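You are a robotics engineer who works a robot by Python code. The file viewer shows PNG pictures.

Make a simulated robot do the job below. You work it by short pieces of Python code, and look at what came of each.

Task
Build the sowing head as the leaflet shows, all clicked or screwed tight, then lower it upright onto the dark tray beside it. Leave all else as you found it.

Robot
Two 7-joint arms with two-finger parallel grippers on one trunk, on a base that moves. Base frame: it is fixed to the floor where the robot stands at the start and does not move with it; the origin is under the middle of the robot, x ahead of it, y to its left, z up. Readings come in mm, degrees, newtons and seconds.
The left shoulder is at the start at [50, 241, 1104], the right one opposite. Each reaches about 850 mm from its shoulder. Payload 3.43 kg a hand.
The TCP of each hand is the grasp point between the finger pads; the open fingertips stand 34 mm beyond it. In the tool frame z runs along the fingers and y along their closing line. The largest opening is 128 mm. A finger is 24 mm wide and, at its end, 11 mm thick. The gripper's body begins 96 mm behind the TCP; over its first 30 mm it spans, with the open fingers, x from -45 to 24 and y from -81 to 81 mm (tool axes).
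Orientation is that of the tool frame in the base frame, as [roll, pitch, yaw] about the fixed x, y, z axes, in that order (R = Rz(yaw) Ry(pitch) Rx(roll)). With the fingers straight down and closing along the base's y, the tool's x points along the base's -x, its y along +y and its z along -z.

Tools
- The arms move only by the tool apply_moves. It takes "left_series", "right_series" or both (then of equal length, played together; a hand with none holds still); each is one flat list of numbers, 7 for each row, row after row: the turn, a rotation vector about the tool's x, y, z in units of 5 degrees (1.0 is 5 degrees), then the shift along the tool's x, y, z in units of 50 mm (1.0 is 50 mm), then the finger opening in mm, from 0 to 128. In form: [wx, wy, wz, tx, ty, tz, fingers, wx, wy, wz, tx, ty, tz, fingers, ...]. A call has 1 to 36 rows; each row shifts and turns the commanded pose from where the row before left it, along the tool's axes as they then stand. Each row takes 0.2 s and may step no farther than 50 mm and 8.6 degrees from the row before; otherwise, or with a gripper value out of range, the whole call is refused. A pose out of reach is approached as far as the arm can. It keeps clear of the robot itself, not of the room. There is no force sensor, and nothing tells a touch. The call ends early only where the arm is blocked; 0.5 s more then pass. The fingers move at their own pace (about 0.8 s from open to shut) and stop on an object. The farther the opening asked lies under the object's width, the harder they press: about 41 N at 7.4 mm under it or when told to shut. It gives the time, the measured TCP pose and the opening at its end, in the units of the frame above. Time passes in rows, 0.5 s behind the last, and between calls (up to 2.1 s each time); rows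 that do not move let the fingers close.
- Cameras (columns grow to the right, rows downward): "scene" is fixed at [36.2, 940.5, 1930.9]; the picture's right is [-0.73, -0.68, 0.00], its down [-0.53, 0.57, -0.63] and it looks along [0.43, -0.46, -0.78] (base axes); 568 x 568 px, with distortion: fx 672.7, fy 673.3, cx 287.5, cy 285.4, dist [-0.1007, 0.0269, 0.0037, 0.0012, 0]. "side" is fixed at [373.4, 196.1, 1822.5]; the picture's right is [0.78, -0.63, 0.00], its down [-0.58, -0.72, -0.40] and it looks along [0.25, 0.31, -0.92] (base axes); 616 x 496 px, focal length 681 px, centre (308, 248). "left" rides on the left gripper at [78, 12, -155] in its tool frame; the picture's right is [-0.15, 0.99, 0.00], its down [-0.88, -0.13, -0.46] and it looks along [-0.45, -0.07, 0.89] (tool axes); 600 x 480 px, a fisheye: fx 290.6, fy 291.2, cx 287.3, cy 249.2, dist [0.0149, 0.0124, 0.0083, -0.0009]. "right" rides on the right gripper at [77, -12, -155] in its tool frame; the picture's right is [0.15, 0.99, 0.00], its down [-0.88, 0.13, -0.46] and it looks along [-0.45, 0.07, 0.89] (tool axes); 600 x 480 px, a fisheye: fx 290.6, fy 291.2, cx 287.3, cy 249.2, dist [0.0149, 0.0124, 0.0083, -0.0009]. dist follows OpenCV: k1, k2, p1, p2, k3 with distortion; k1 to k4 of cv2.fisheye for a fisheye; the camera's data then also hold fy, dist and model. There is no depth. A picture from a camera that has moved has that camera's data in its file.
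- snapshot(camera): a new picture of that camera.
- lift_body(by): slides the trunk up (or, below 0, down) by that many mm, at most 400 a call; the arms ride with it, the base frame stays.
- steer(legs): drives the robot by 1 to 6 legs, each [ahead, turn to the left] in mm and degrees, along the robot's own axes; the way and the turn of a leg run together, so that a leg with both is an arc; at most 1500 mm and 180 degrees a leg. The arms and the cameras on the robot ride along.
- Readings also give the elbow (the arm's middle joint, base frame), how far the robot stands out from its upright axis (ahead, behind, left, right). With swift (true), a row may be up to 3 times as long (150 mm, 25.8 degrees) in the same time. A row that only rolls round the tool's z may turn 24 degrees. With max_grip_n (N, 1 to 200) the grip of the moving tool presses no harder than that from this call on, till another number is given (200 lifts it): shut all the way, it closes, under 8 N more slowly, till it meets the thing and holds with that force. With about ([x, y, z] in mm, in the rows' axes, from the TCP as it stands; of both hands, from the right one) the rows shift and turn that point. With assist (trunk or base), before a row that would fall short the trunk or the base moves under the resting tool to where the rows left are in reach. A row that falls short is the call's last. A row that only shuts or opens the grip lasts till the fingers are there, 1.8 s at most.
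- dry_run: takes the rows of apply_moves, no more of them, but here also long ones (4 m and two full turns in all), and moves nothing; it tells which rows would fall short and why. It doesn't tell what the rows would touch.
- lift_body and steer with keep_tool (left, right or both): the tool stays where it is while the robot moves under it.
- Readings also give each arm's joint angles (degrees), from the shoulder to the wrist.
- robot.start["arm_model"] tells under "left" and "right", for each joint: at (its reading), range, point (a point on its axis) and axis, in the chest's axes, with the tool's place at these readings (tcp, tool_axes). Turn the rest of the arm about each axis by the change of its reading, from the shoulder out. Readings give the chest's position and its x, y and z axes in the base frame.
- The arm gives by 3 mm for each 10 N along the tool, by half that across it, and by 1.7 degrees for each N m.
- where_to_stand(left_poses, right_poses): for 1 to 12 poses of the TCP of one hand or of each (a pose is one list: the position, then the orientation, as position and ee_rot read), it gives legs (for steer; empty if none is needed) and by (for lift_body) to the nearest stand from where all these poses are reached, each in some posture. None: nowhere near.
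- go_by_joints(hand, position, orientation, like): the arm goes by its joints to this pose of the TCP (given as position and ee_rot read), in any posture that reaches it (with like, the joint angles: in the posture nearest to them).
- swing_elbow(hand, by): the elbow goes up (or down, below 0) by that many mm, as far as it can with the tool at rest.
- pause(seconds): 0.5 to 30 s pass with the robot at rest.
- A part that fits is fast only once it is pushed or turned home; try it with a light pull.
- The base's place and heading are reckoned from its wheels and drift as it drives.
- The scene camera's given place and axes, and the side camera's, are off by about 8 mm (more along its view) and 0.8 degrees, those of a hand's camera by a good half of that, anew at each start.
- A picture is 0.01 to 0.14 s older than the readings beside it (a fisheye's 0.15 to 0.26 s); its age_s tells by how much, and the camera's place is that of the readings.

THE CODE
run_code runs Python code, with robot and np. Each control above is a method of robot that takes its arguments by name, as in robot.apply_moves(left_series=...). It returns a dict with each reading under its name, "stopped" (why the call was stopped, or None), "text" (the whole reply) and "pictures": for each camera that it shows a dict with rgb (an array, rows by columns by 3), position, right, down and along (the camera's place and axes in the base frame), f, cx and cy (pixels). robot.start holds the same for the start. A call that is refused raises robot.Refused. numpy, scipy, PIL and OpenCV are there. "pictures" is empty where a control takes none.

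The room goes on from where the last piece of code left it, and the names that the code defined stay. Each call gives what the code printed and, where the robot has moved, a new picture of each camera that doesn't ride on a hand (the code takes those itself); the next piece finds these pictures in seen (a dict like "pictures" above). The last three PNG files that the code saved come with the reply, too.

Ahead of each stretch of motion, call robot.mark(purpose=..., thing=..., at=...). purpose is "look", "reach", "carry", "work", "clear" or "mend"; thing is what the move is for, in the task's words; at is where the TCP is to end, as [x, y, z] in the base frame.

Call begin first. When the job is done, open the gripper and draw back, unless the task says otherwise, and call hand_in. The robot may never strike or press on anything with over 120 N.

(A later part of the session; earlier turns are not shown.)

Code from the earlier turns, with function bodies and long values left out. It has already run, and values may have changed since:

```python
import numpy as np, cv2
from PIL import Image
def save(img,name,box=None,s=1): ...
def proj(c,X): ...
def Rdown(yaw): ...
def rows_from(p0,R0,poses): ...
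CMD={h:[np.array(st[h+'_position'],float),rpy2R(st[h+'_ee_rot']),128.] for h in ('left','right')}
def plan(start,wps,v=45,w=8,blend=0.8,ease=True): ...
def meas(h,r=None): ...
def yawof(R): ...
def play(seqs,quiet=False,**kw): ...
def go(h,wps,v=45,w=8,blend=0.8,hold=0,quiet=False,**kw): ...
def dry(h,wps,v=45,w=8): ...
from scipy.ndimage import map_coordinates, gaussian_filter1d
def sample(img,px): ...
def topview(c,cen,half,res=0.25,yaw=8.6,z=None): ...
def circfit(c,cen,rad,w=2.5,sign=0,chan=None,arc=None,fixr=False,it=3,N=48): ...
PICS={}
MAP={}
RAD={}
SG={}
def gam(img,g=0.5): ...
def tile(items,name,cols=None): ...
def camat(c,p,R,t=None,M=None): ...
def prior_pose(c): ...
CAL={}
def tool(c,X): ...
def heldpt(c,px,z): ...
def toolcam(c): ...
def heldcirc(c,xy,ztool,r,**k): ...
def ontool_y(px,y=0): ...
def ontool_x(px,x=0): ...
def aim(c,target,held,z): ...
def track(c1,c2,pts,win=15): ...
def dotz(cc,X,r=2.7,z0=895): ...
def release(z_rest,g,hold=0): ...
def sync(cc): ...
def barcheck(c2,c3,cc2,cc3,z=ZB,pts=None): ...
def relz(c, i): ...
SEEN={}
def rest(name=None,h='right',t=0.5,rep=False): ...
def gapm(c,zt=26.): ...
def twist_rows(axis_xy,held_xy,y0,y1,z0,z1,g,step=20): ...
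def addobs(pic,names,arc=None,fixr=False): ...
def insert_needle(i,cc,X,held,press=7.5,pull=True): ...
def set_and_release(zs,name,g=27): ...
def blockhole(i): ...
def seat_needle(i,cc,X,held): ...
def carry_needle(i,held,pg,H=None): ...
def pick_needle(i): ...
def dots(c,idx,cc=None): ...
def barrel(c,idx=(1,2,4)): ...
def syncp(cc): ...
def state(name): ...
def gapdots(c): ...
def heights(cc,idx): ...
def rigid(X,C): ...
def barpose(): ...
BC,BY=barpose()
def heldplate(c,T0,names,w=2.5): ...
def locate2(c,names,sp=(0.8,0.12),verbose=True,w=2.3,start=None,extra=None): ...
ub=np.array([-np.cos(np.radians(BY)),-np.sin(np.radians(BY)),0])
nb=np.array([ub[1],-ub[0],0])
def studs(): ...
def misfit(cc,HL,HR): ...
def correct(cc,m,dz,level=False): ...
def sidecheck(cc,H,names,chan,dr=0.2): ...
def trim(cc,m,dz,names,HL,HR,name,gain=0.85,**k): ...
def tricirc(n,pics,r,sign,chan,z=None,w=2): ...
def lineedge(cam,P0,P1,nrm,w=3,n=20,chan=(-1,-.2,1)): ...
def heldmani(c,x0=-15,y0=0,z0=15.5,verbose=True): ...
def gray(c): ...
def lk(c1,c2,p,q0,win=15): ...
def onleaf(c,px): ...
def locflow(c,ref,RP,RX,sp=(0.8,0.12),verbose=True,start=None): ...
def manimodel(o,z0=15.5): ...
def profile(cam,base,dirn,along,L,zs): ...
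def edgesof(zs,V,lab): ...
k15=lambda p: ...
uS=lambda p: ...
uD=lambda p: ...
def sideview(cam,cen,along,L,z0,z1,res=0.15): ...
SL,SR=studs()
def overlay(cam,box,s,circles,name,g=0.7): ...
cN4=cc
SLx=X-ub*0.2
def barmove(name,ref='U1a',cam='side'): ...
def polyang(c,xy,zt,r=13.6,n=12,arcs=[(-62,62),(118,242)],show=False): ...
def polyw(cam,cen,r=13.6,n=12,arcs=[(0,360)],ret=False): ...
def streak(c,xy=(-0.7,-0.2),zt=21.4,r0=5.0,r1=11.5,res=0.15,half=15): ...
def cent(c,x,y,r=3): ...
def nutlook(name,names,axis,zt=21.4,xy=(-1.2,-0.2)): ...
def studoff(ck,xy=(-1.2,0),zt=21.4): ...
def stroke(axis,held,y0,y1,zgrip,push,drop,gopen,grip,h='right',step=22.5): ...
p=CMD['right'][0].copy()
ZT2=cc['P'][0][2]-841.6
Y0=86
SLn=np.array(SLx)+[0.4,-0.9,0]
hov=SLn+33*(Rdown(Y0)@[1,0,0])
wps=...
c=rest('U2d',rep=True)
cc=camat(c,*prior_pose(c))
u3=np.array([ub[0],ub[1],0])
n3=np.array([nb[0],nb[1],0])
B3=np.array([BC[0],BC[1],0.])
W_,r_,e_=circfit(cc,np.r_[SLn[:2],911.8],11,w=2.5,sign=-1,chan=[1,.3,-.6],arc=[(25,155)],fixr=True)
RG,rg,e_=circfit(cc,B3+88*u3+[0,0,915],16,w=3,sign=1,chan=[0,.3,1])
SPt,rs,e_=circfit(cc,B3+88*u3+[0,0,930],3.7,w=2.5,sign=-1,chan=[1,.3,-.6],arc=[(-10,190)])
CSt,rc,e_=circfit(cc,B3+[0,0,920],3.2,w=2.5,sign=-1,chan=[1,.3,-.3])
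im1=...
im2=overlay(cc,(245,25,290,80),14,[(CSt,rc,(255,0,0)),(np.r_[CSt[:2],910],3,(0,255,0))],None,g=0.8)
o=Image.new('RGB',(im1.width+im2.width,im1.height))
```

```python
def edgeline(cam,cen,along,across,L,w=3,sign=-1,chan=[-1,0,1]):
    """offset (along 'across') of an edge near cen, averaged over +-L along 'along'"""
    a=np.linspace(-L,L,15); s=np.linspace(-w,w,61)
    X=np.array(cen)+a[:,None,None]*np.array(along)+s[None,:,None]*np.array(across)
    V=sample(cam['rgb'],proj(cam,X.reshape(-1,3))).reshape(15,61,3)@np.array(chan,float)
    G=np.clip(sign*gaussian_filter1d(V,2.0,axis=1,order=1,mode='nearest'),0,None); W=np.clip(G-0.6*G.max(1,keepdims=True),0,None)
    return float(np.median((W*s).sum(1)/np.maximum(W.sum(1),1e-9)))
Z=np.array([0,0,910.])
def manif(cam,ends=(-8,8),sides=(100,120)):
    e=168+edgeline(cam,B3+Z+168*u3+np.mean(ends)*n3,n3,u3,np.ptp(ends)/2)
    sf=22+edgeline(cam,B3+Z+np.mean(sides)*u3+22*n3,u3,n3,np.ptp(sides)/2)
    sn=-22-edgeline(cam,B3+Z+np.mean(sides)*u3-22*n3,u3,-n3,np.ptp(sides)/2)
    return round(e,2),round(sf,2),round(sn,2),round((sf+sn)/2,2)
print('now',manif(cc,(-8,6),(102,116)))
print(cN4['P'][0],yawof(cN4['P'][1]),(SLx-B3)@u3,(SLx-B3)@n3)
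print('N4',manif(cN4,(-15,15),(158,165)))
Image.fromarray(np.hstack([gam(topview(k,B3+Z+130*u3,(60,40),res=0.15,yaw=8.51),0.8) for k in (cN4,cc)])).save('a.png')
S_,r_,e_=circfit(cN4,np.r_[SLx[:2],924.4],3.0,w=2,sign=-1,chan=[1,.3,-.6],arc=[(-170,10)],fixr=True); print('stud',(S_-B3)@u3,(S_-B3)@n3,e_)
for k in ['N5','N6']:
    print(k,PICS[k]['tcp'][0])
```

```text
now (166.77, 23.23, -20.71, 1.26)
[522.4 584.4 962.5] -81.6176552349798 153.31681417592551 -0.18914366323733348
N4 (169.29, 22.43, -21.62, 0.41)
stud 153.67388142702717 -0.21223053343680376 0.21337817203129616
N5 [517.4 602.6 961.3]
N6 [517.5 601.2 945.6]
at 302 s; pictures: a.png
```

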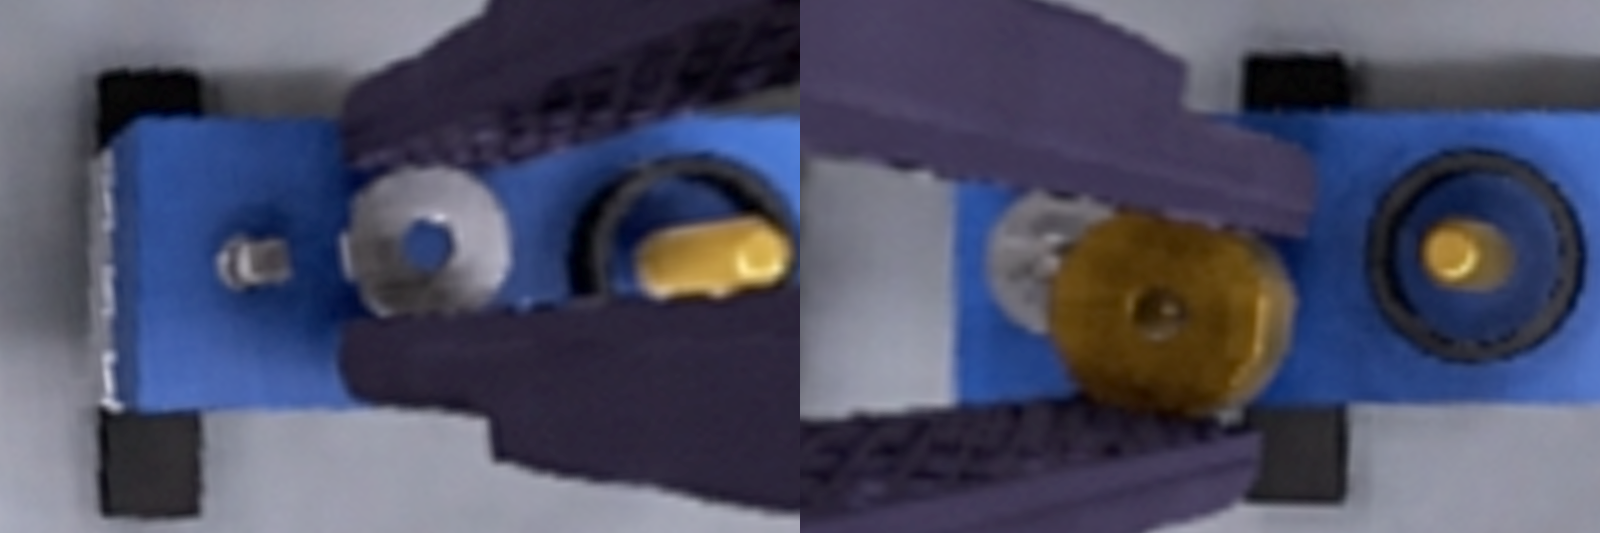

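```python
MAP['RG']=RG.copy(); RAD['RG']=16.19; SG['RG']=(1,[0,.3,1])
MAP['ST']=SPt.copy(); RAD['ST']=3.5; SG['ST']=(-1,[1,.5,-.3])
MAP['CT']=CSt.copy(); RAD['CT']=3.08; SG['CT']=(-1,[1,.3,-.3])
SLn=B3+151.4*u3+0.45*n3+[0,0,924.4]; print(SLn)
syncp(cc)
HN=np.array([-0.5,-0.1,36.3])
t=aim(cc,SLn,HN,963.8); print(t)
go('right',[(t,None,0,16)])
c=rest('U2e',rep=True)
cc=locate2(c,['RG','ST','CT']); print(cc['P'][0], tool(cc,SLn))
p,R=cc['P']
overlay(cc,(255,85,335,270),6,[(SLn,3,(255,0,0)),(np.r_[SLn[:2],912],11,(0,255,0)),(RG,16.19,(255,255,0)),(SPt,3.5,(255,0,0)),(p+R@[-.5,-.1,23],3.3,(255,255,0))],'a.png',g=0.7)
```

```text
[518.3 601.6 924.4]
[518.3 601.1 963.8]
right t=303.3 p=[518.9 600.9 963.8] err=[ 0.6 -0.2  0. ] rerr=[-0.09, 0.11, 0.1] g=25.0 q=[98, -8, -94, 90, -82, 84, -160] 
right t=303.8 p=[518.9 600.6 963.8] err=[ 0.6 -0.5  0. ] rerr=[0.01, 0.1, 0.0] g=25.0 q=[98, -8, -94, 90, -82, 84, -160] 
loc2 d [-0.33, 0.67, -0.64, 0.04, 0.01, 0.09] {'RG': [0.1, -0.0], 'ST': [0.0, -0.0], 'CT': [-0.1, 0.1]} rejected [] extra rms 
[518.6 601.3 963. ] [-0.1  0.2 38.6]
at 304 s; pictures: scene, side, a.png
```

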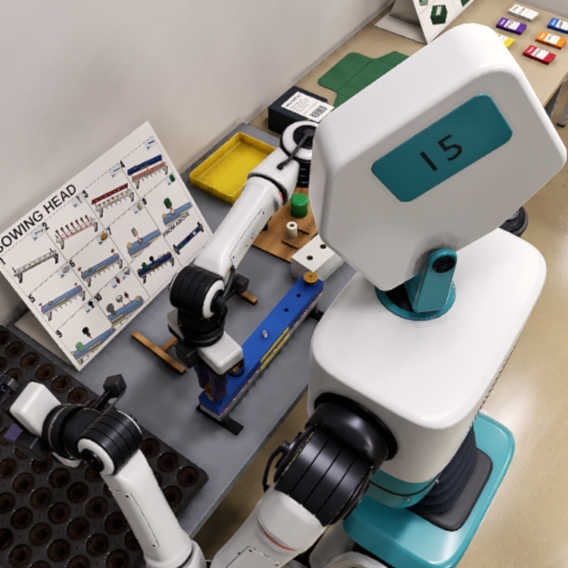

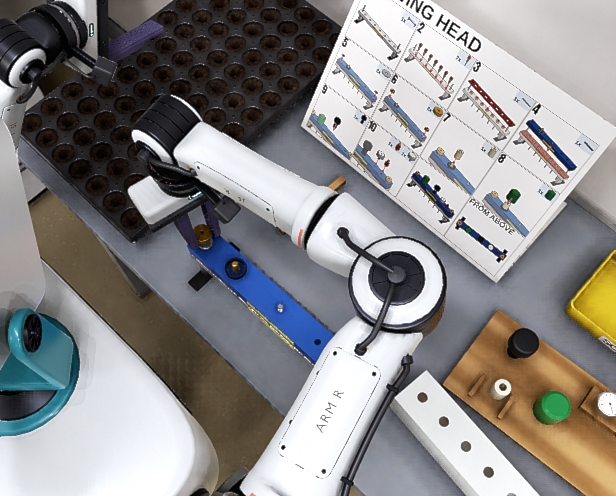

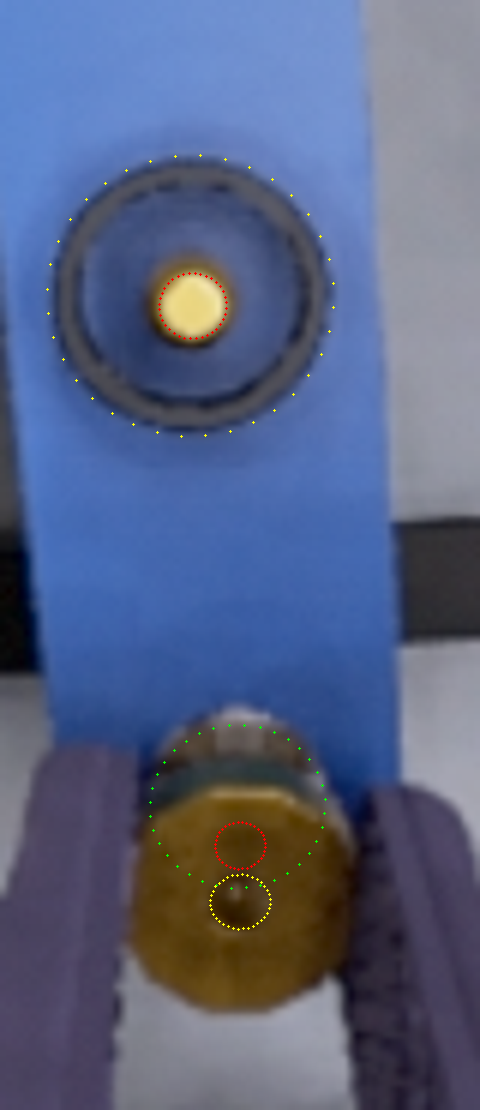

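```python
sd=CAL['D0']; q2=proj(sd,SL)[0].astype(int); box=(q2[0]-16,q2[1]-14,q2[0]+16,q2[1]+18)
ks=['N10','U1a','U1q','U1u','U1w','U2a']
tile([(SEEN[k]['side']['rgb'],box,10) for k in ks],'a.png')
sc=CAL['S0']; q2=proj(sc,SL)[0].astype(int); box=(q2[0]-16,q2[1]-14,q2[0]+16,q2[1]+18)
tile([(SEEN[k]['scene']['rgb'],box,10) for k in ks],'b.png')
Image.fromarray(np.hstack([gam(topview(k,B3+[0,0,911.8]+145*u3,(30,30),res=0.07,yaw=8.51),0.8) for k in (camat(PICS['U2d'],*prior_pose(PICS['U2d'])),cc)])).save('c.png')
```

```text
at 304 s; pictures: a.png, b.png, c.png
```

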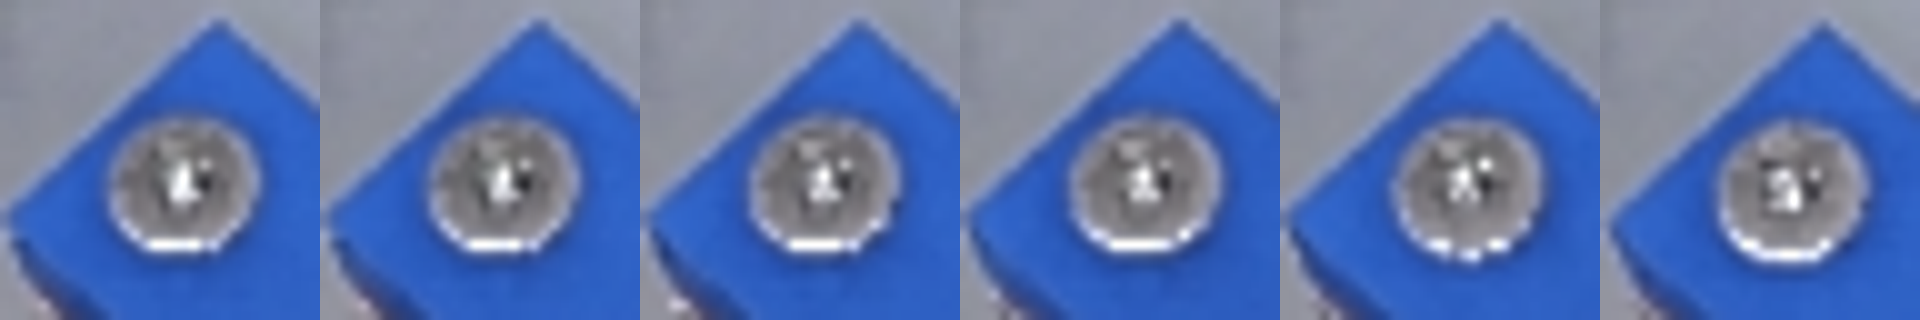

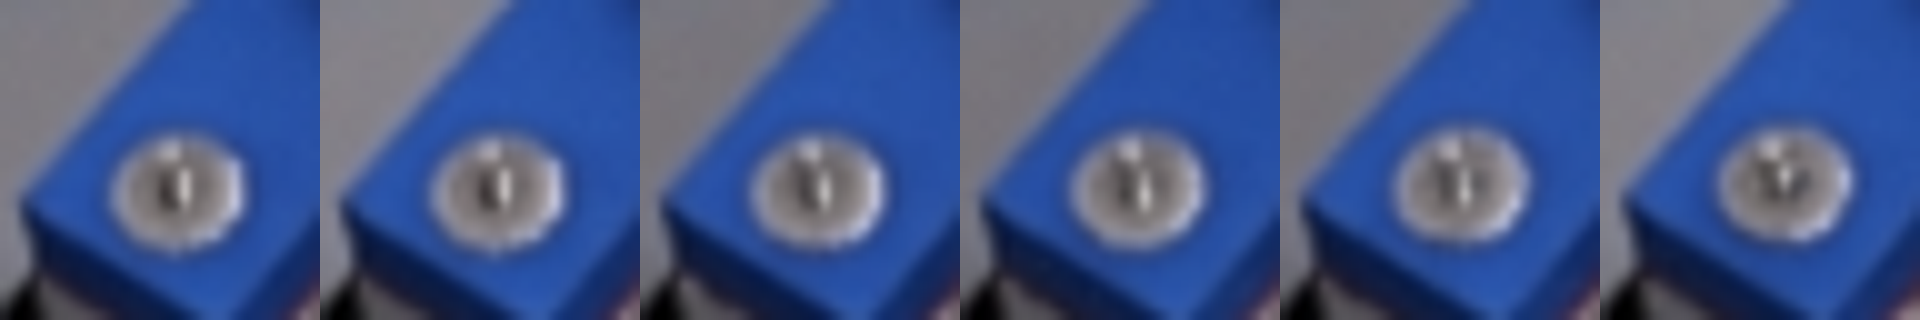

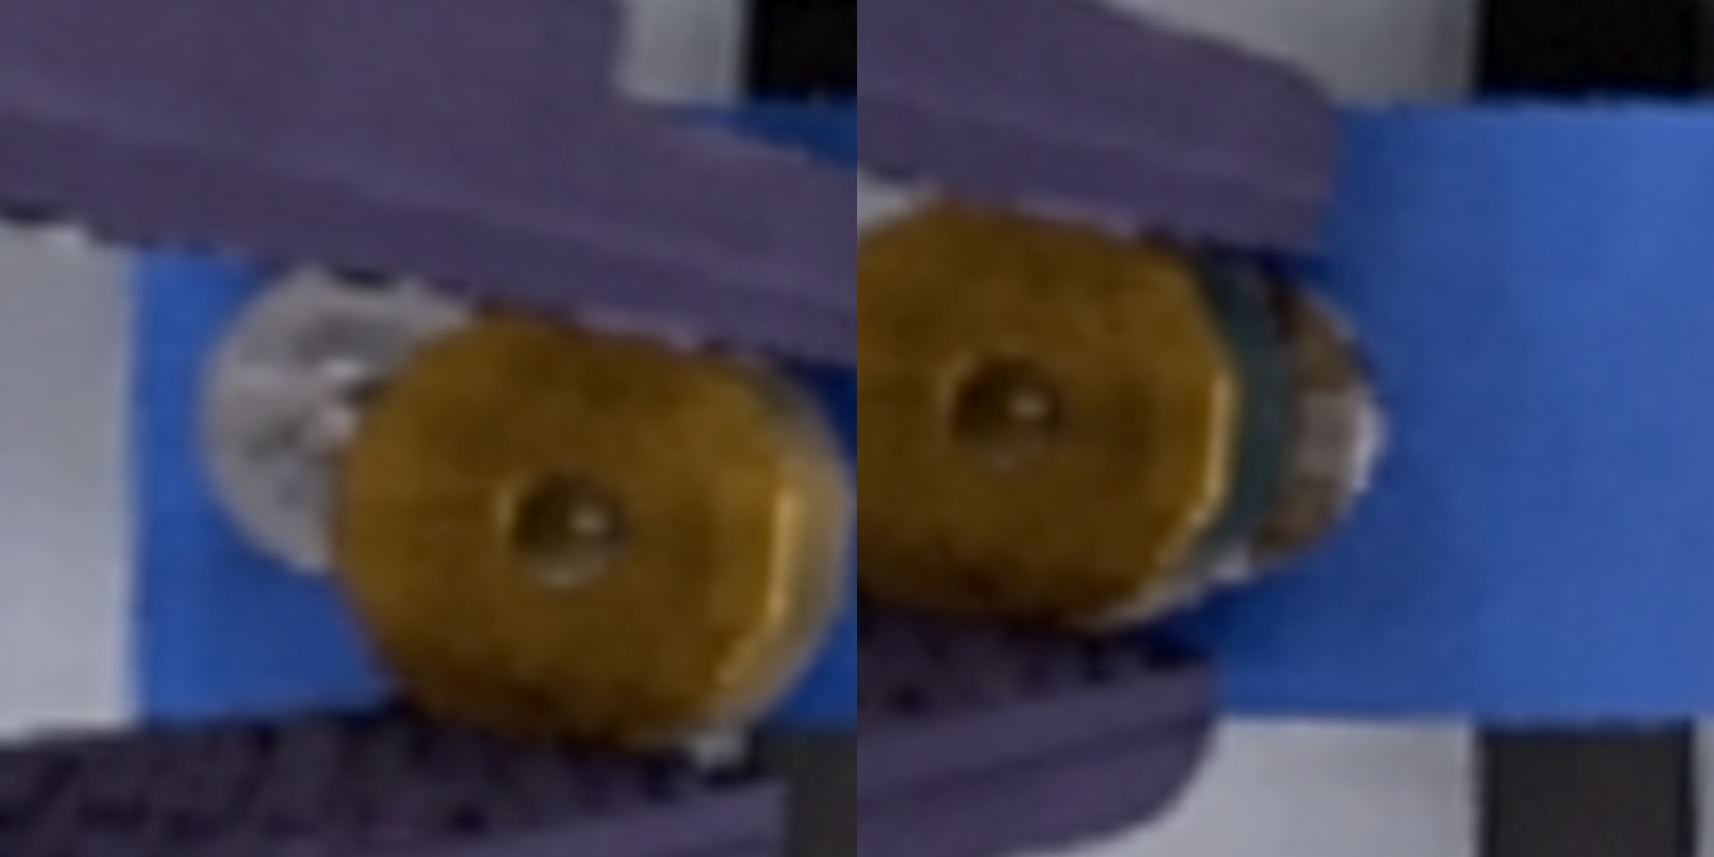

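```python
syncp(cc)
t=aim(cc,SLn,HN,955.5); print(t)
robot.mark(purpose='work',thing='brass nut 2: set on the left stud and screw down',at=[t[0],t[1],948])
r=go('right',[(t,None,0,3)])
if meas('right')[0][2]<958.5:
    t[2]=948.8; go('right',[(t,None,0,4)])
c=rest('U2f',rep=True)
cc=locate2(c,['RG','ST']); print(cc['P'][0], tool(cc,SLn))
print(studoff(c,(-0.5,0),23)[1])
p,R=cc['P']
overlay(cc,(260,200,330,275),12,[(SLn,3,(255,0,0)),(np.r_[SLn[:2],912],11,(0,255,0)),(p+R@[-.5,-.1,23],3.3,(255,255,0))],'a.png',g=0.7)
```

```text
[518.3 601.  955.5]
right t=304.8 p=[519.3 599.9 958.5] err=[ 1.  -1.1  3. ] rerr=[0.11, 0.09, 0.1] g=25.0 q=[98, -8, -95, 90, -82, 84, -160] 
right t=305.3 p=[519.4 599.9 958.4] err=[ 1.1 -1.1  2.9] rerr=[0.11, 0.19, 0.1] g=25.0 q=[98, -8, -95, 90, -82, 84, -160] 
loc2 d [-0.11, 0.1, 0.02, -0.01, 0.01, -0.0] {'RG': [0.1, -0.1], 'ST': [-0.1, 0.1]} rejected [] extra rms 
[518.8 600.1 958.5] [-1.4  0.4 34.1]
{'outer': [-1.26, -0.1], 'hole': [-0.33, -0.01], 'edge': np.float64(-0.01), 'edge_o': np.float64(-0.95), 'cen': (np.float64(0.76), np.float64(-0.69)), 'cen_o': np.float64(-1.63)}
at 305 s; pictures: scene, side, a.png
```

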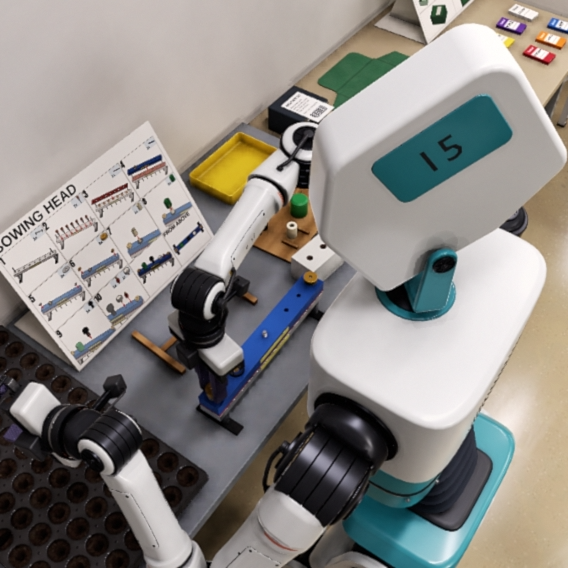

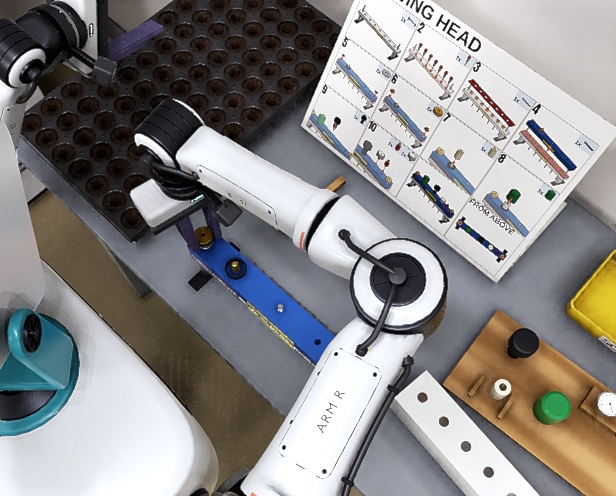

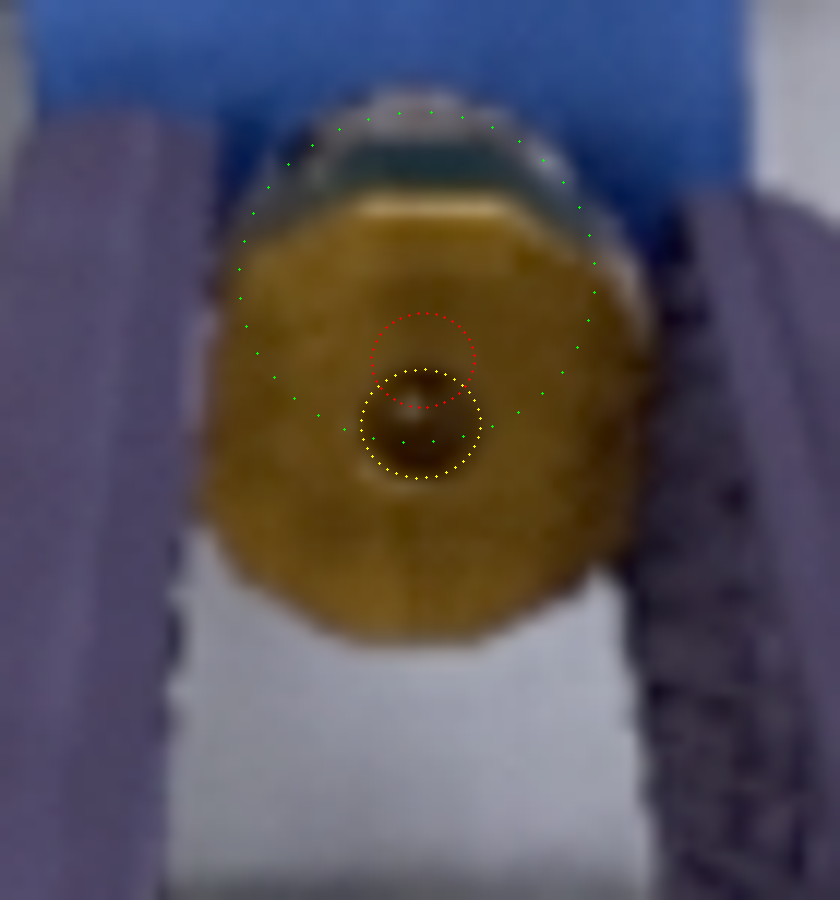

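```python
CMD['right'][0][:2]=cc['P'][0][:2]
rows=twist_rows(SLn[:2],HN[:2],86,72,955.5,949.0,0,step=3.5)
play({'right':rows},quiet=True)
c=rest('U2g',rep=True)
cc=locate2(c,['RG','ST']); print(cc['P'][0], tool(cc,SLn))
print(studoff(c,(-0.5,0),23)[1])
p,R=cc['P']
overlay(cc,(260,200,330,275),12,[(SLn,3,(255,0,0)),(np.r_[SLn[:2],912],11,(0,255,0)),(p+R@[-.5,-.1,23],3.3,(255,255,0))],'a.png',g=0.7)
```

```text
right t=307.0 p=[519.  600.4 950.8] err=[ 0.9 -0.7  1.8] rerr=[0.06, 0.19, 0.0] g=25.2 q=[97, -9, -96, 90, -82, 83, -146] 
loc2 d [0.11, 0.35, 0.06, 0.0, 0.01, 0.0] {'RG': [0.1, -0.0], 'ST': [-0.1, 0.0]} rejected [] extra rms 
[518.4 600.9 950.9] [-0.6  0.2 26.5]
{'outer': [-1.23, -0.0], 'hole': [-0.36, -0.07], 'edge': np.float64(0.35), 'edge_o': np.float64(-0.52), 'cen': (np.float64(0.19), np.float64(-1.15)), 'cen_o': np.float64(-2.02)}
at 307 s; pictures: scene, side, a.png
```

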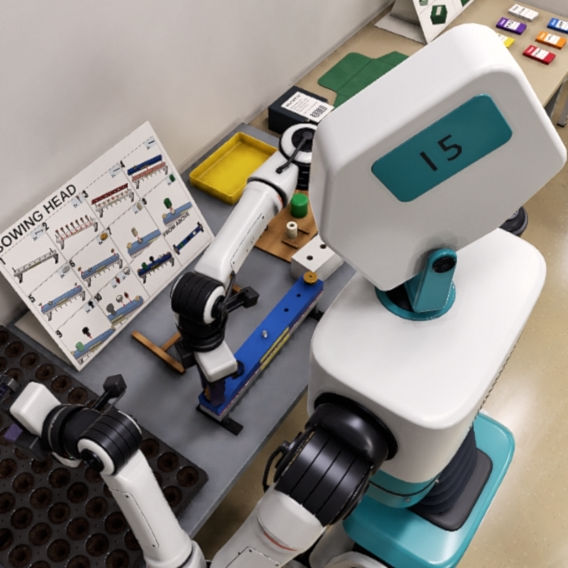

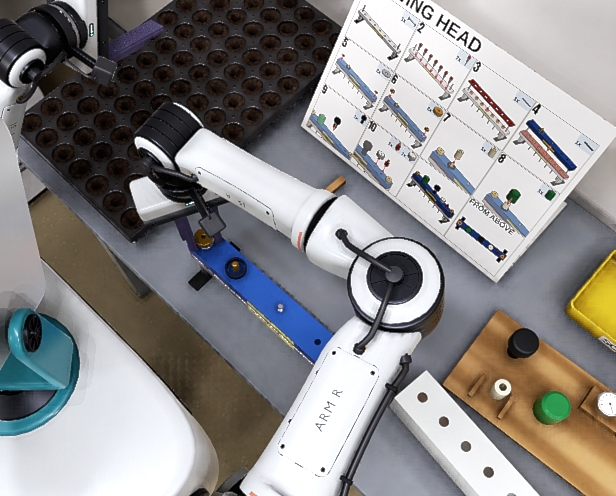

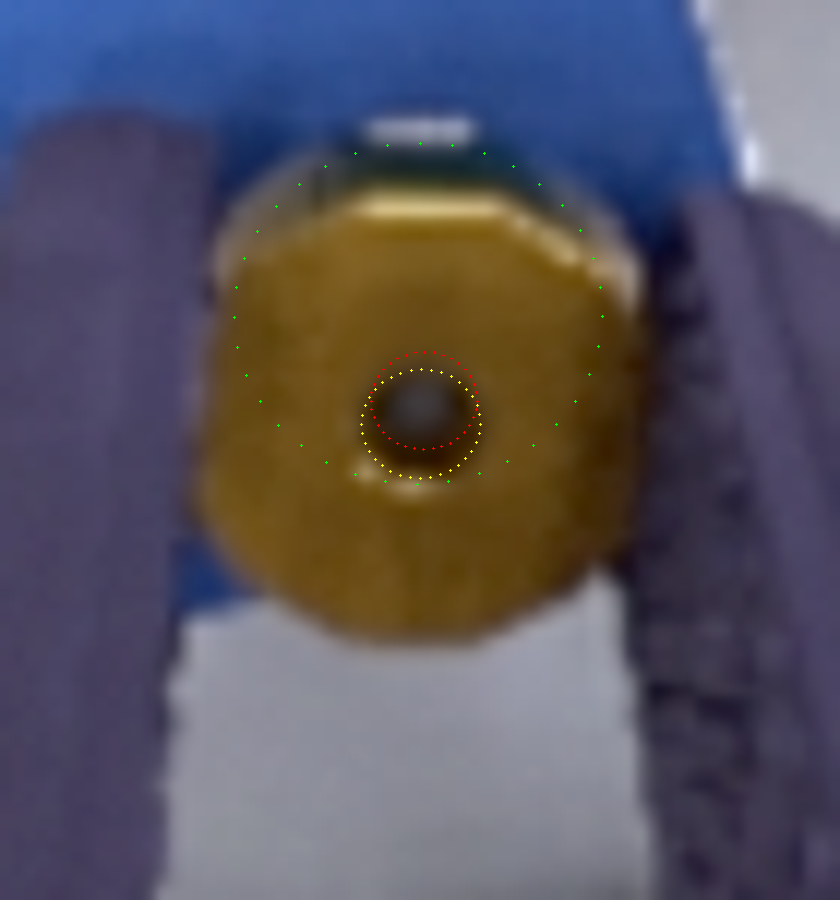

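```python
CMD['right'][0][:2]=cc['P'][0][:2]
p,R,g=CMD['right']
rows=[(np.r_[p[:2],948.4],R,0)]+twist_rows(SLn[:2],[-0.6,0.0],72,-238,948.4,947.8,0,step=22.5)
print(robot.dry_run(right_series=rows_from(p,R,rows))['text'])
play({'right':rows},quiet=True); STK={'yaw':-238}
c,cc=nutlook('U2h',['RG','ST','CT'],SLn,zt=23,xy=(-0.5,0)); print(studoff(c,(-0.5,0),23)[1])
tile([(gam(PICS[k]['rgb'],1.0),(265,205,325,265),14) for k in ['U2g','U2h']],'a.png')
```

```text
every row is in reach
right t=310.9 p=[519.2 600.5 950.5] err=[ 0.5 -0.6  2.7] rerr=[0.14, -0.03, -0.4] g=25.2 q=[120, -15, -116, 90, -56, 60, 155] 
U2h ['RG', 'ST', 'CT'] TCP [518.29, 600.88, 948.9] cmd z 947.8 axis in tool [-0.5, -0.35] nut [-0.52, 0.24] phase (-8.8, 0.21) bar [([-29.1, 39.0], 0.0), ([0.9, -0.8], 0.98), ([-4.0, -13.6], 0.28)]
{'outer': [-0.52, 0.24], 'hole': [-0.21, -0.01], 'edge': np.float64(0.96), 'edge_o': np.float64(0.65), 'cen': (np.float64(0.25), np.float64(-0.94)), 'cen_o': np.float64(-1.25)}
at 311 s; pictures: scene, side, a.png
```

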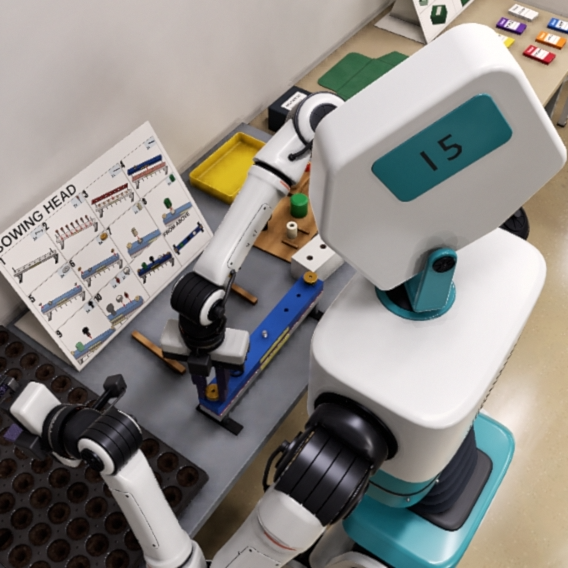

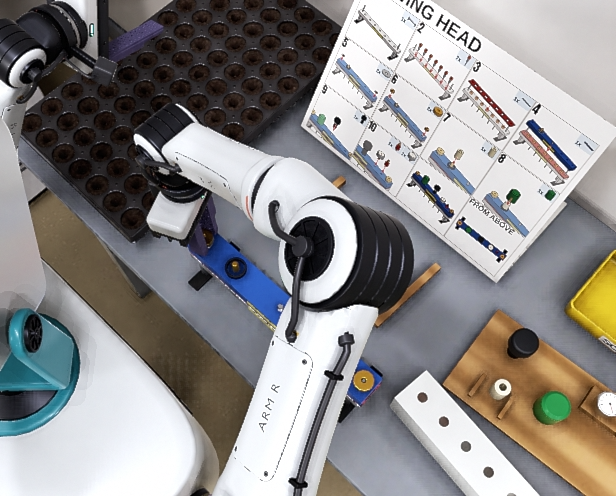

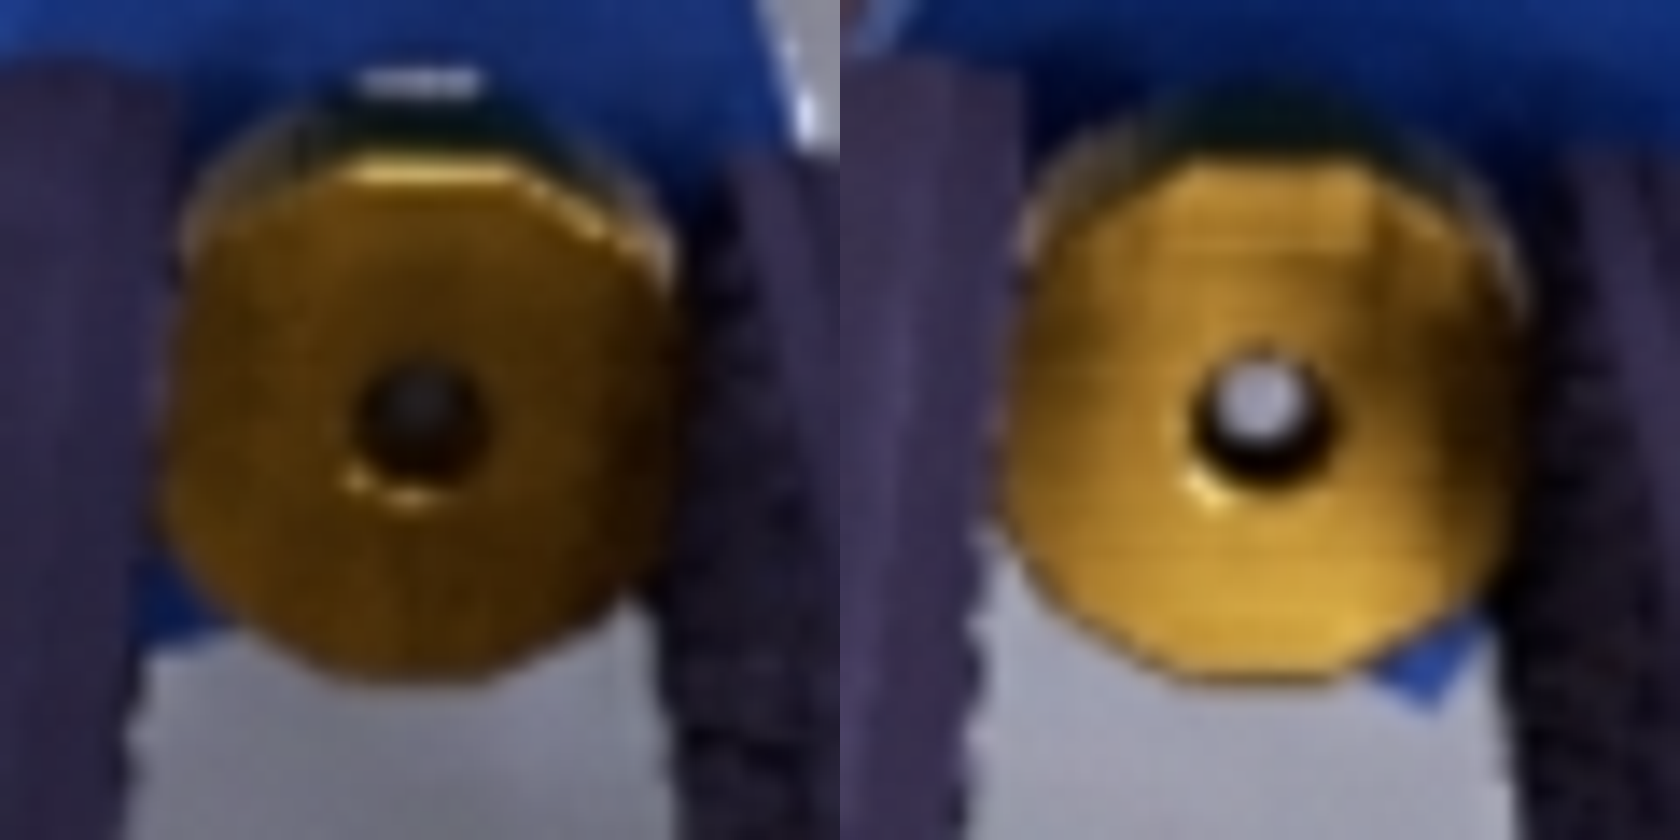

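```python
CMD['right'][0]=np.r_[cc['P'][0][:2],948.4]
stroke(SLn[:2],[-0.3,0.0],77,-238,948.8,0.8,0.8,35,30)
c,cc=nutlook('U2i',['RG','ST','CT'],SLn,zt=21.5,xy=(-0.5,0)); print(studoff(c,(-0.5,0),21.5)[1])
tile([(gam(PICS[k]['rgb'],1.0),(265,205,325,265),14) for k in ['U2h','U2i']],'a.png')
```

```text
right t=319.5 p=[517.5 601.1 950.6] err=[-1.  -0.2  3.4] rerr=[0.17, 0.11, -0.1] g=25.3 q=[119, -15, -115, 90, -57, 61, 156] 
U2i ['RG', 'ST', 'CT'] TCP [517.71, 601.94, 949.27] cmd z 947.2 axis in tool [0.8, -0.32] nut [1.68, -0.76] phase (6.9, 0.15) bar [([-8.9, 1.2], 0.22), ([0.7, -0.6], 0.98), ([0.2, -0.0], 0.82)]
{'outer': [1.65, -0.75], 'hole': [2.17, -0.19], 'edge': np.float64(1.26), 'edge_o': np.float64(0.74), 'cen': (np.float64(0.33), np.float64(-0.79)), 'cen_o': np.float64(-1.31)}
at 320 s; pictures: scene, side, a.png
```

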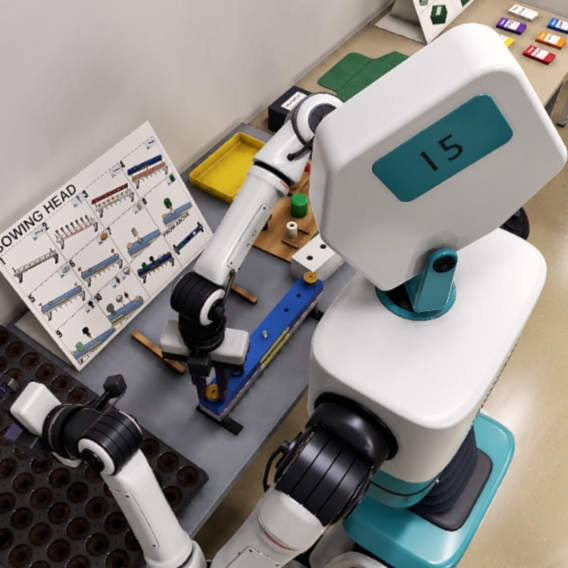

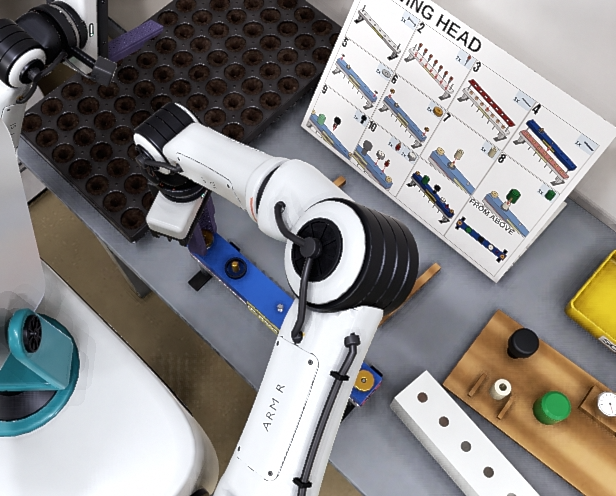

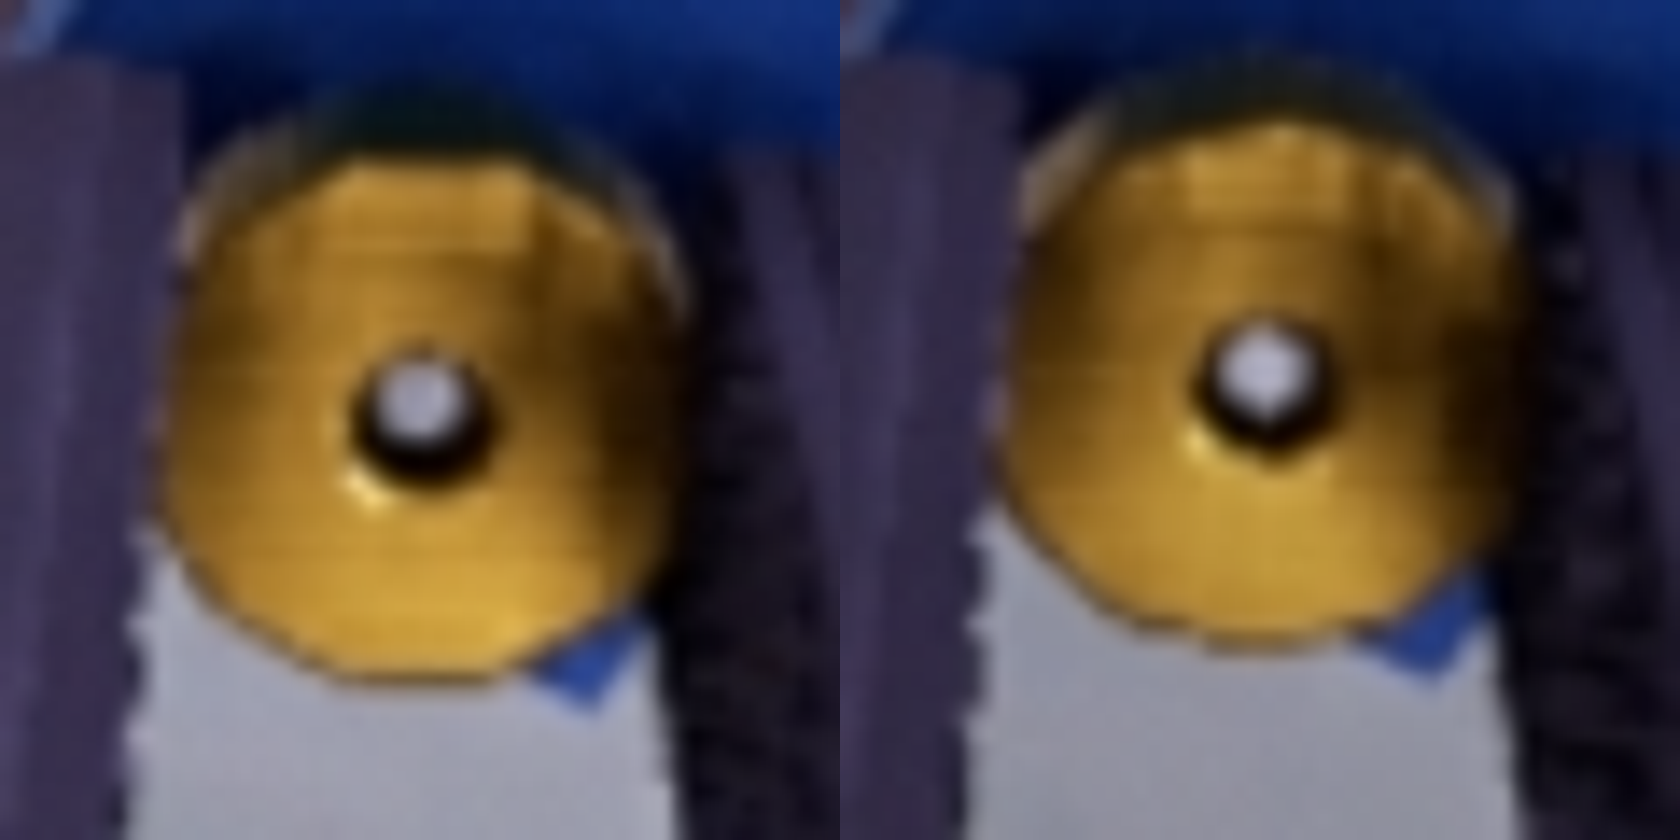

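```python
CMD['right'][0]=np.r_[cc['P'][0][:2],948.6]
stroke(SLn[:2],[0.0,0.0],77,-238,947.5,0.5,0.8,35,30)
c,cc=nutlook('U2j',['RG','ST','CT'],SLn,zt=22.5,xy=(0,0)); print(studoff(c,(0,0),22.5)[1])
tile([(gam(PICS[k]['rgb'],1.0),(265,205,325,265),14) for k in ['U2i','U2j']],'a.png')
```

```text
right t=328.6 p=[518.5 601.5 946.8] err=[ 0.2 -0.1  0.6] rerr=[0.15, 0.33, -0.7] g=25.3 q=[118, -14, -114, 90, -59, 62, 157] 
U2j ['RG', 'ST', 'CT'] TCP [517.92, 601.73, 946.19] cmd z 946.2 axis in tool [0.5, -0.34] nut [-0.27, -0.37] phase (-9.2, 0.18) bar [([0.7, -3.1], 0.0), ([0.8, -0.5], 0.98), ([0.5, -0.8], 0.95)]
{'outer': [-0.27, -0.37], 'hole': [0.32, 0.05], 'edge': np.float64(1.34), 'edge_o': np.float64(0.74), 'cen': (np.float64(0.01), np.float64(-0.56)), 'cen_o': np.float64(-1.15)}
at 329 s; pictures: scene, side, a.png
```

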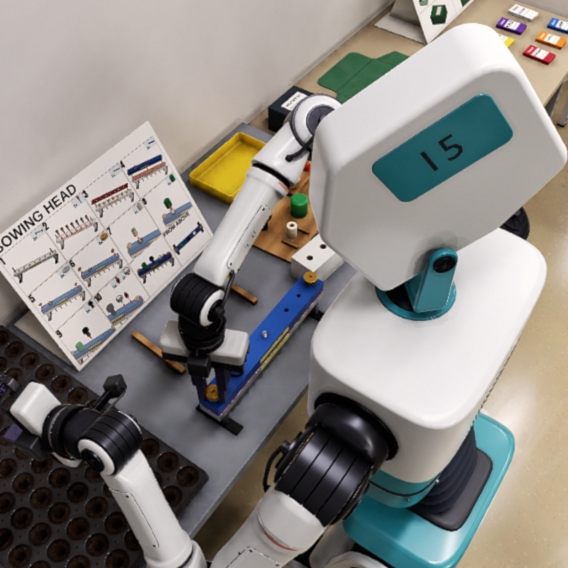

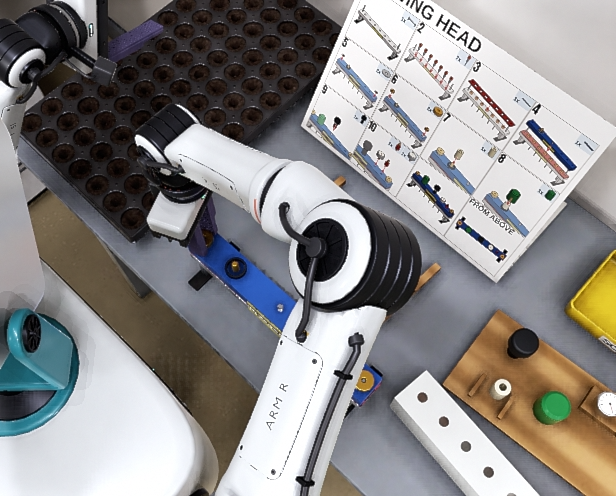

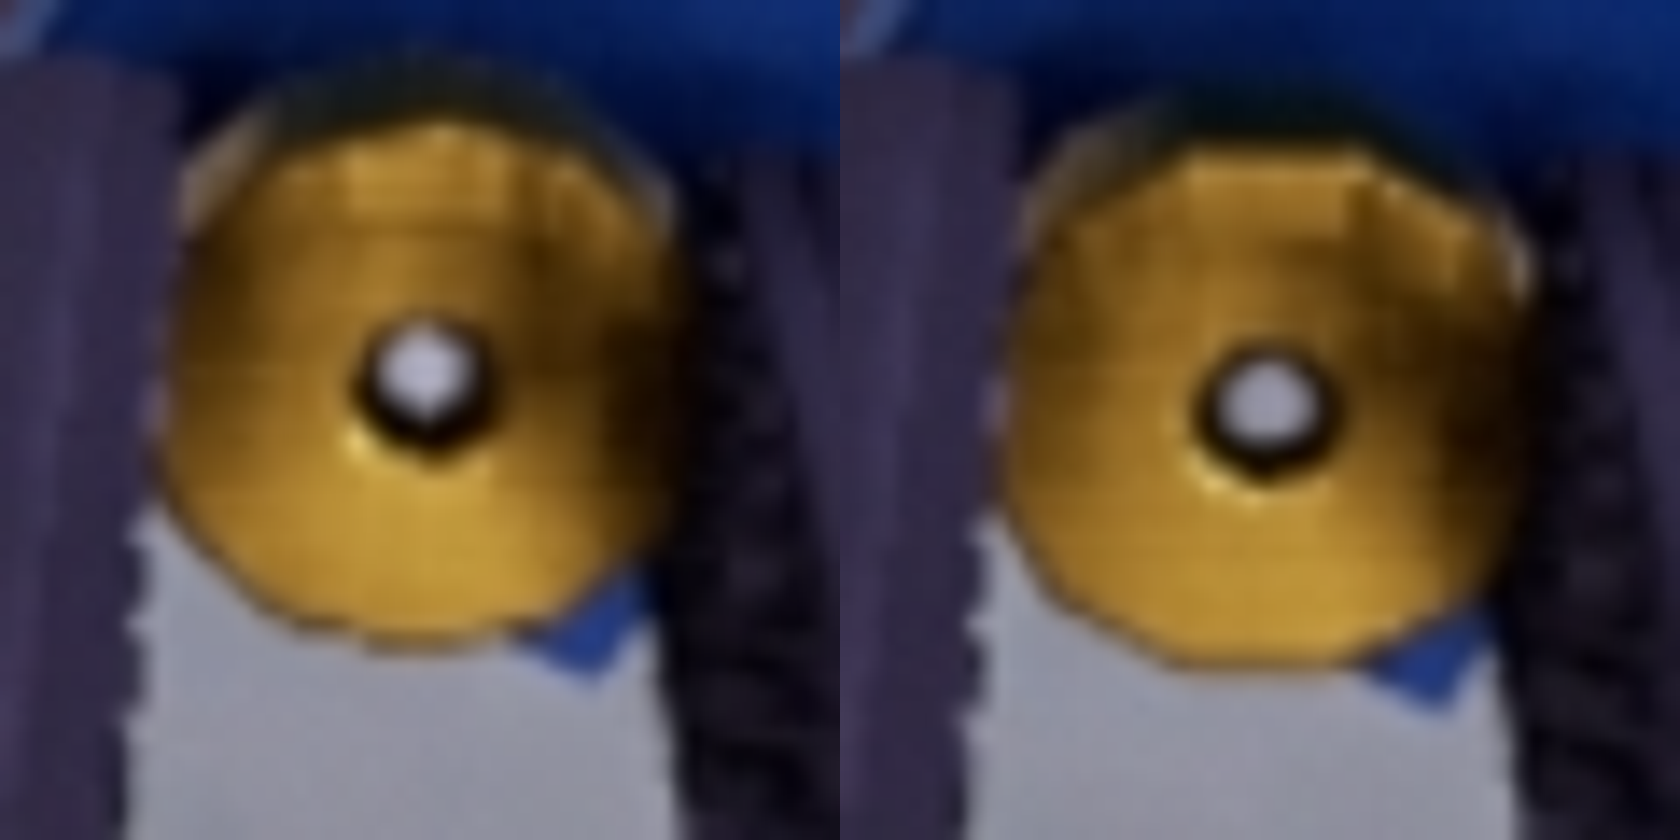

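```python
CMD['right'][0]=cc['P'][0].copy()
stroke(SLn[:2],[0.0,0.0],77,-148,947.3,0.3,0.5,35,20,step=20.5)
c,cc=nutlook('U2k',['RG','ST','CT'],SLn,zt=21.5,xy=(0,0)); print(studoff(c,(0,0),21.5)[1])
tile([(gam(PICS[k]['rgb'],1.0),(265,205,325,265),14) for k in ['U2j','U2k']],'a.png')
```

```text
right t=336.8 p=[520.3 601.6 946.1] err=[ 2.   0.  -0.4] rerr=[0.32, 0.43, 0.1] g=26.6 q=[108, -10, -106, 90, -71, 72, 71] 
U2k ['ST', 'CT'] TCP [518.81, 601.51, 946.12] cmd z 946.5 axis in tool [-0.31, -0.08] nut [-0.4, -0.25] phase (-2.6, 0.21) bar [([1.3, 2.7], 0.54), ([1.6, -0.7], 0.95), ([1.0, -0.5], 0.99)]
{'outer': [-0.4, -0.25], 'hole': [0.09, -0.24], 'edge': np.float64(2.18), 'edge_o': np.float64(1.68), 'cen': (np.float64(0.0), np.float64(-0.26)), 'cen_o': np.float64(-0.76)}
at 337 s; pictures: scene, side, a.png
```

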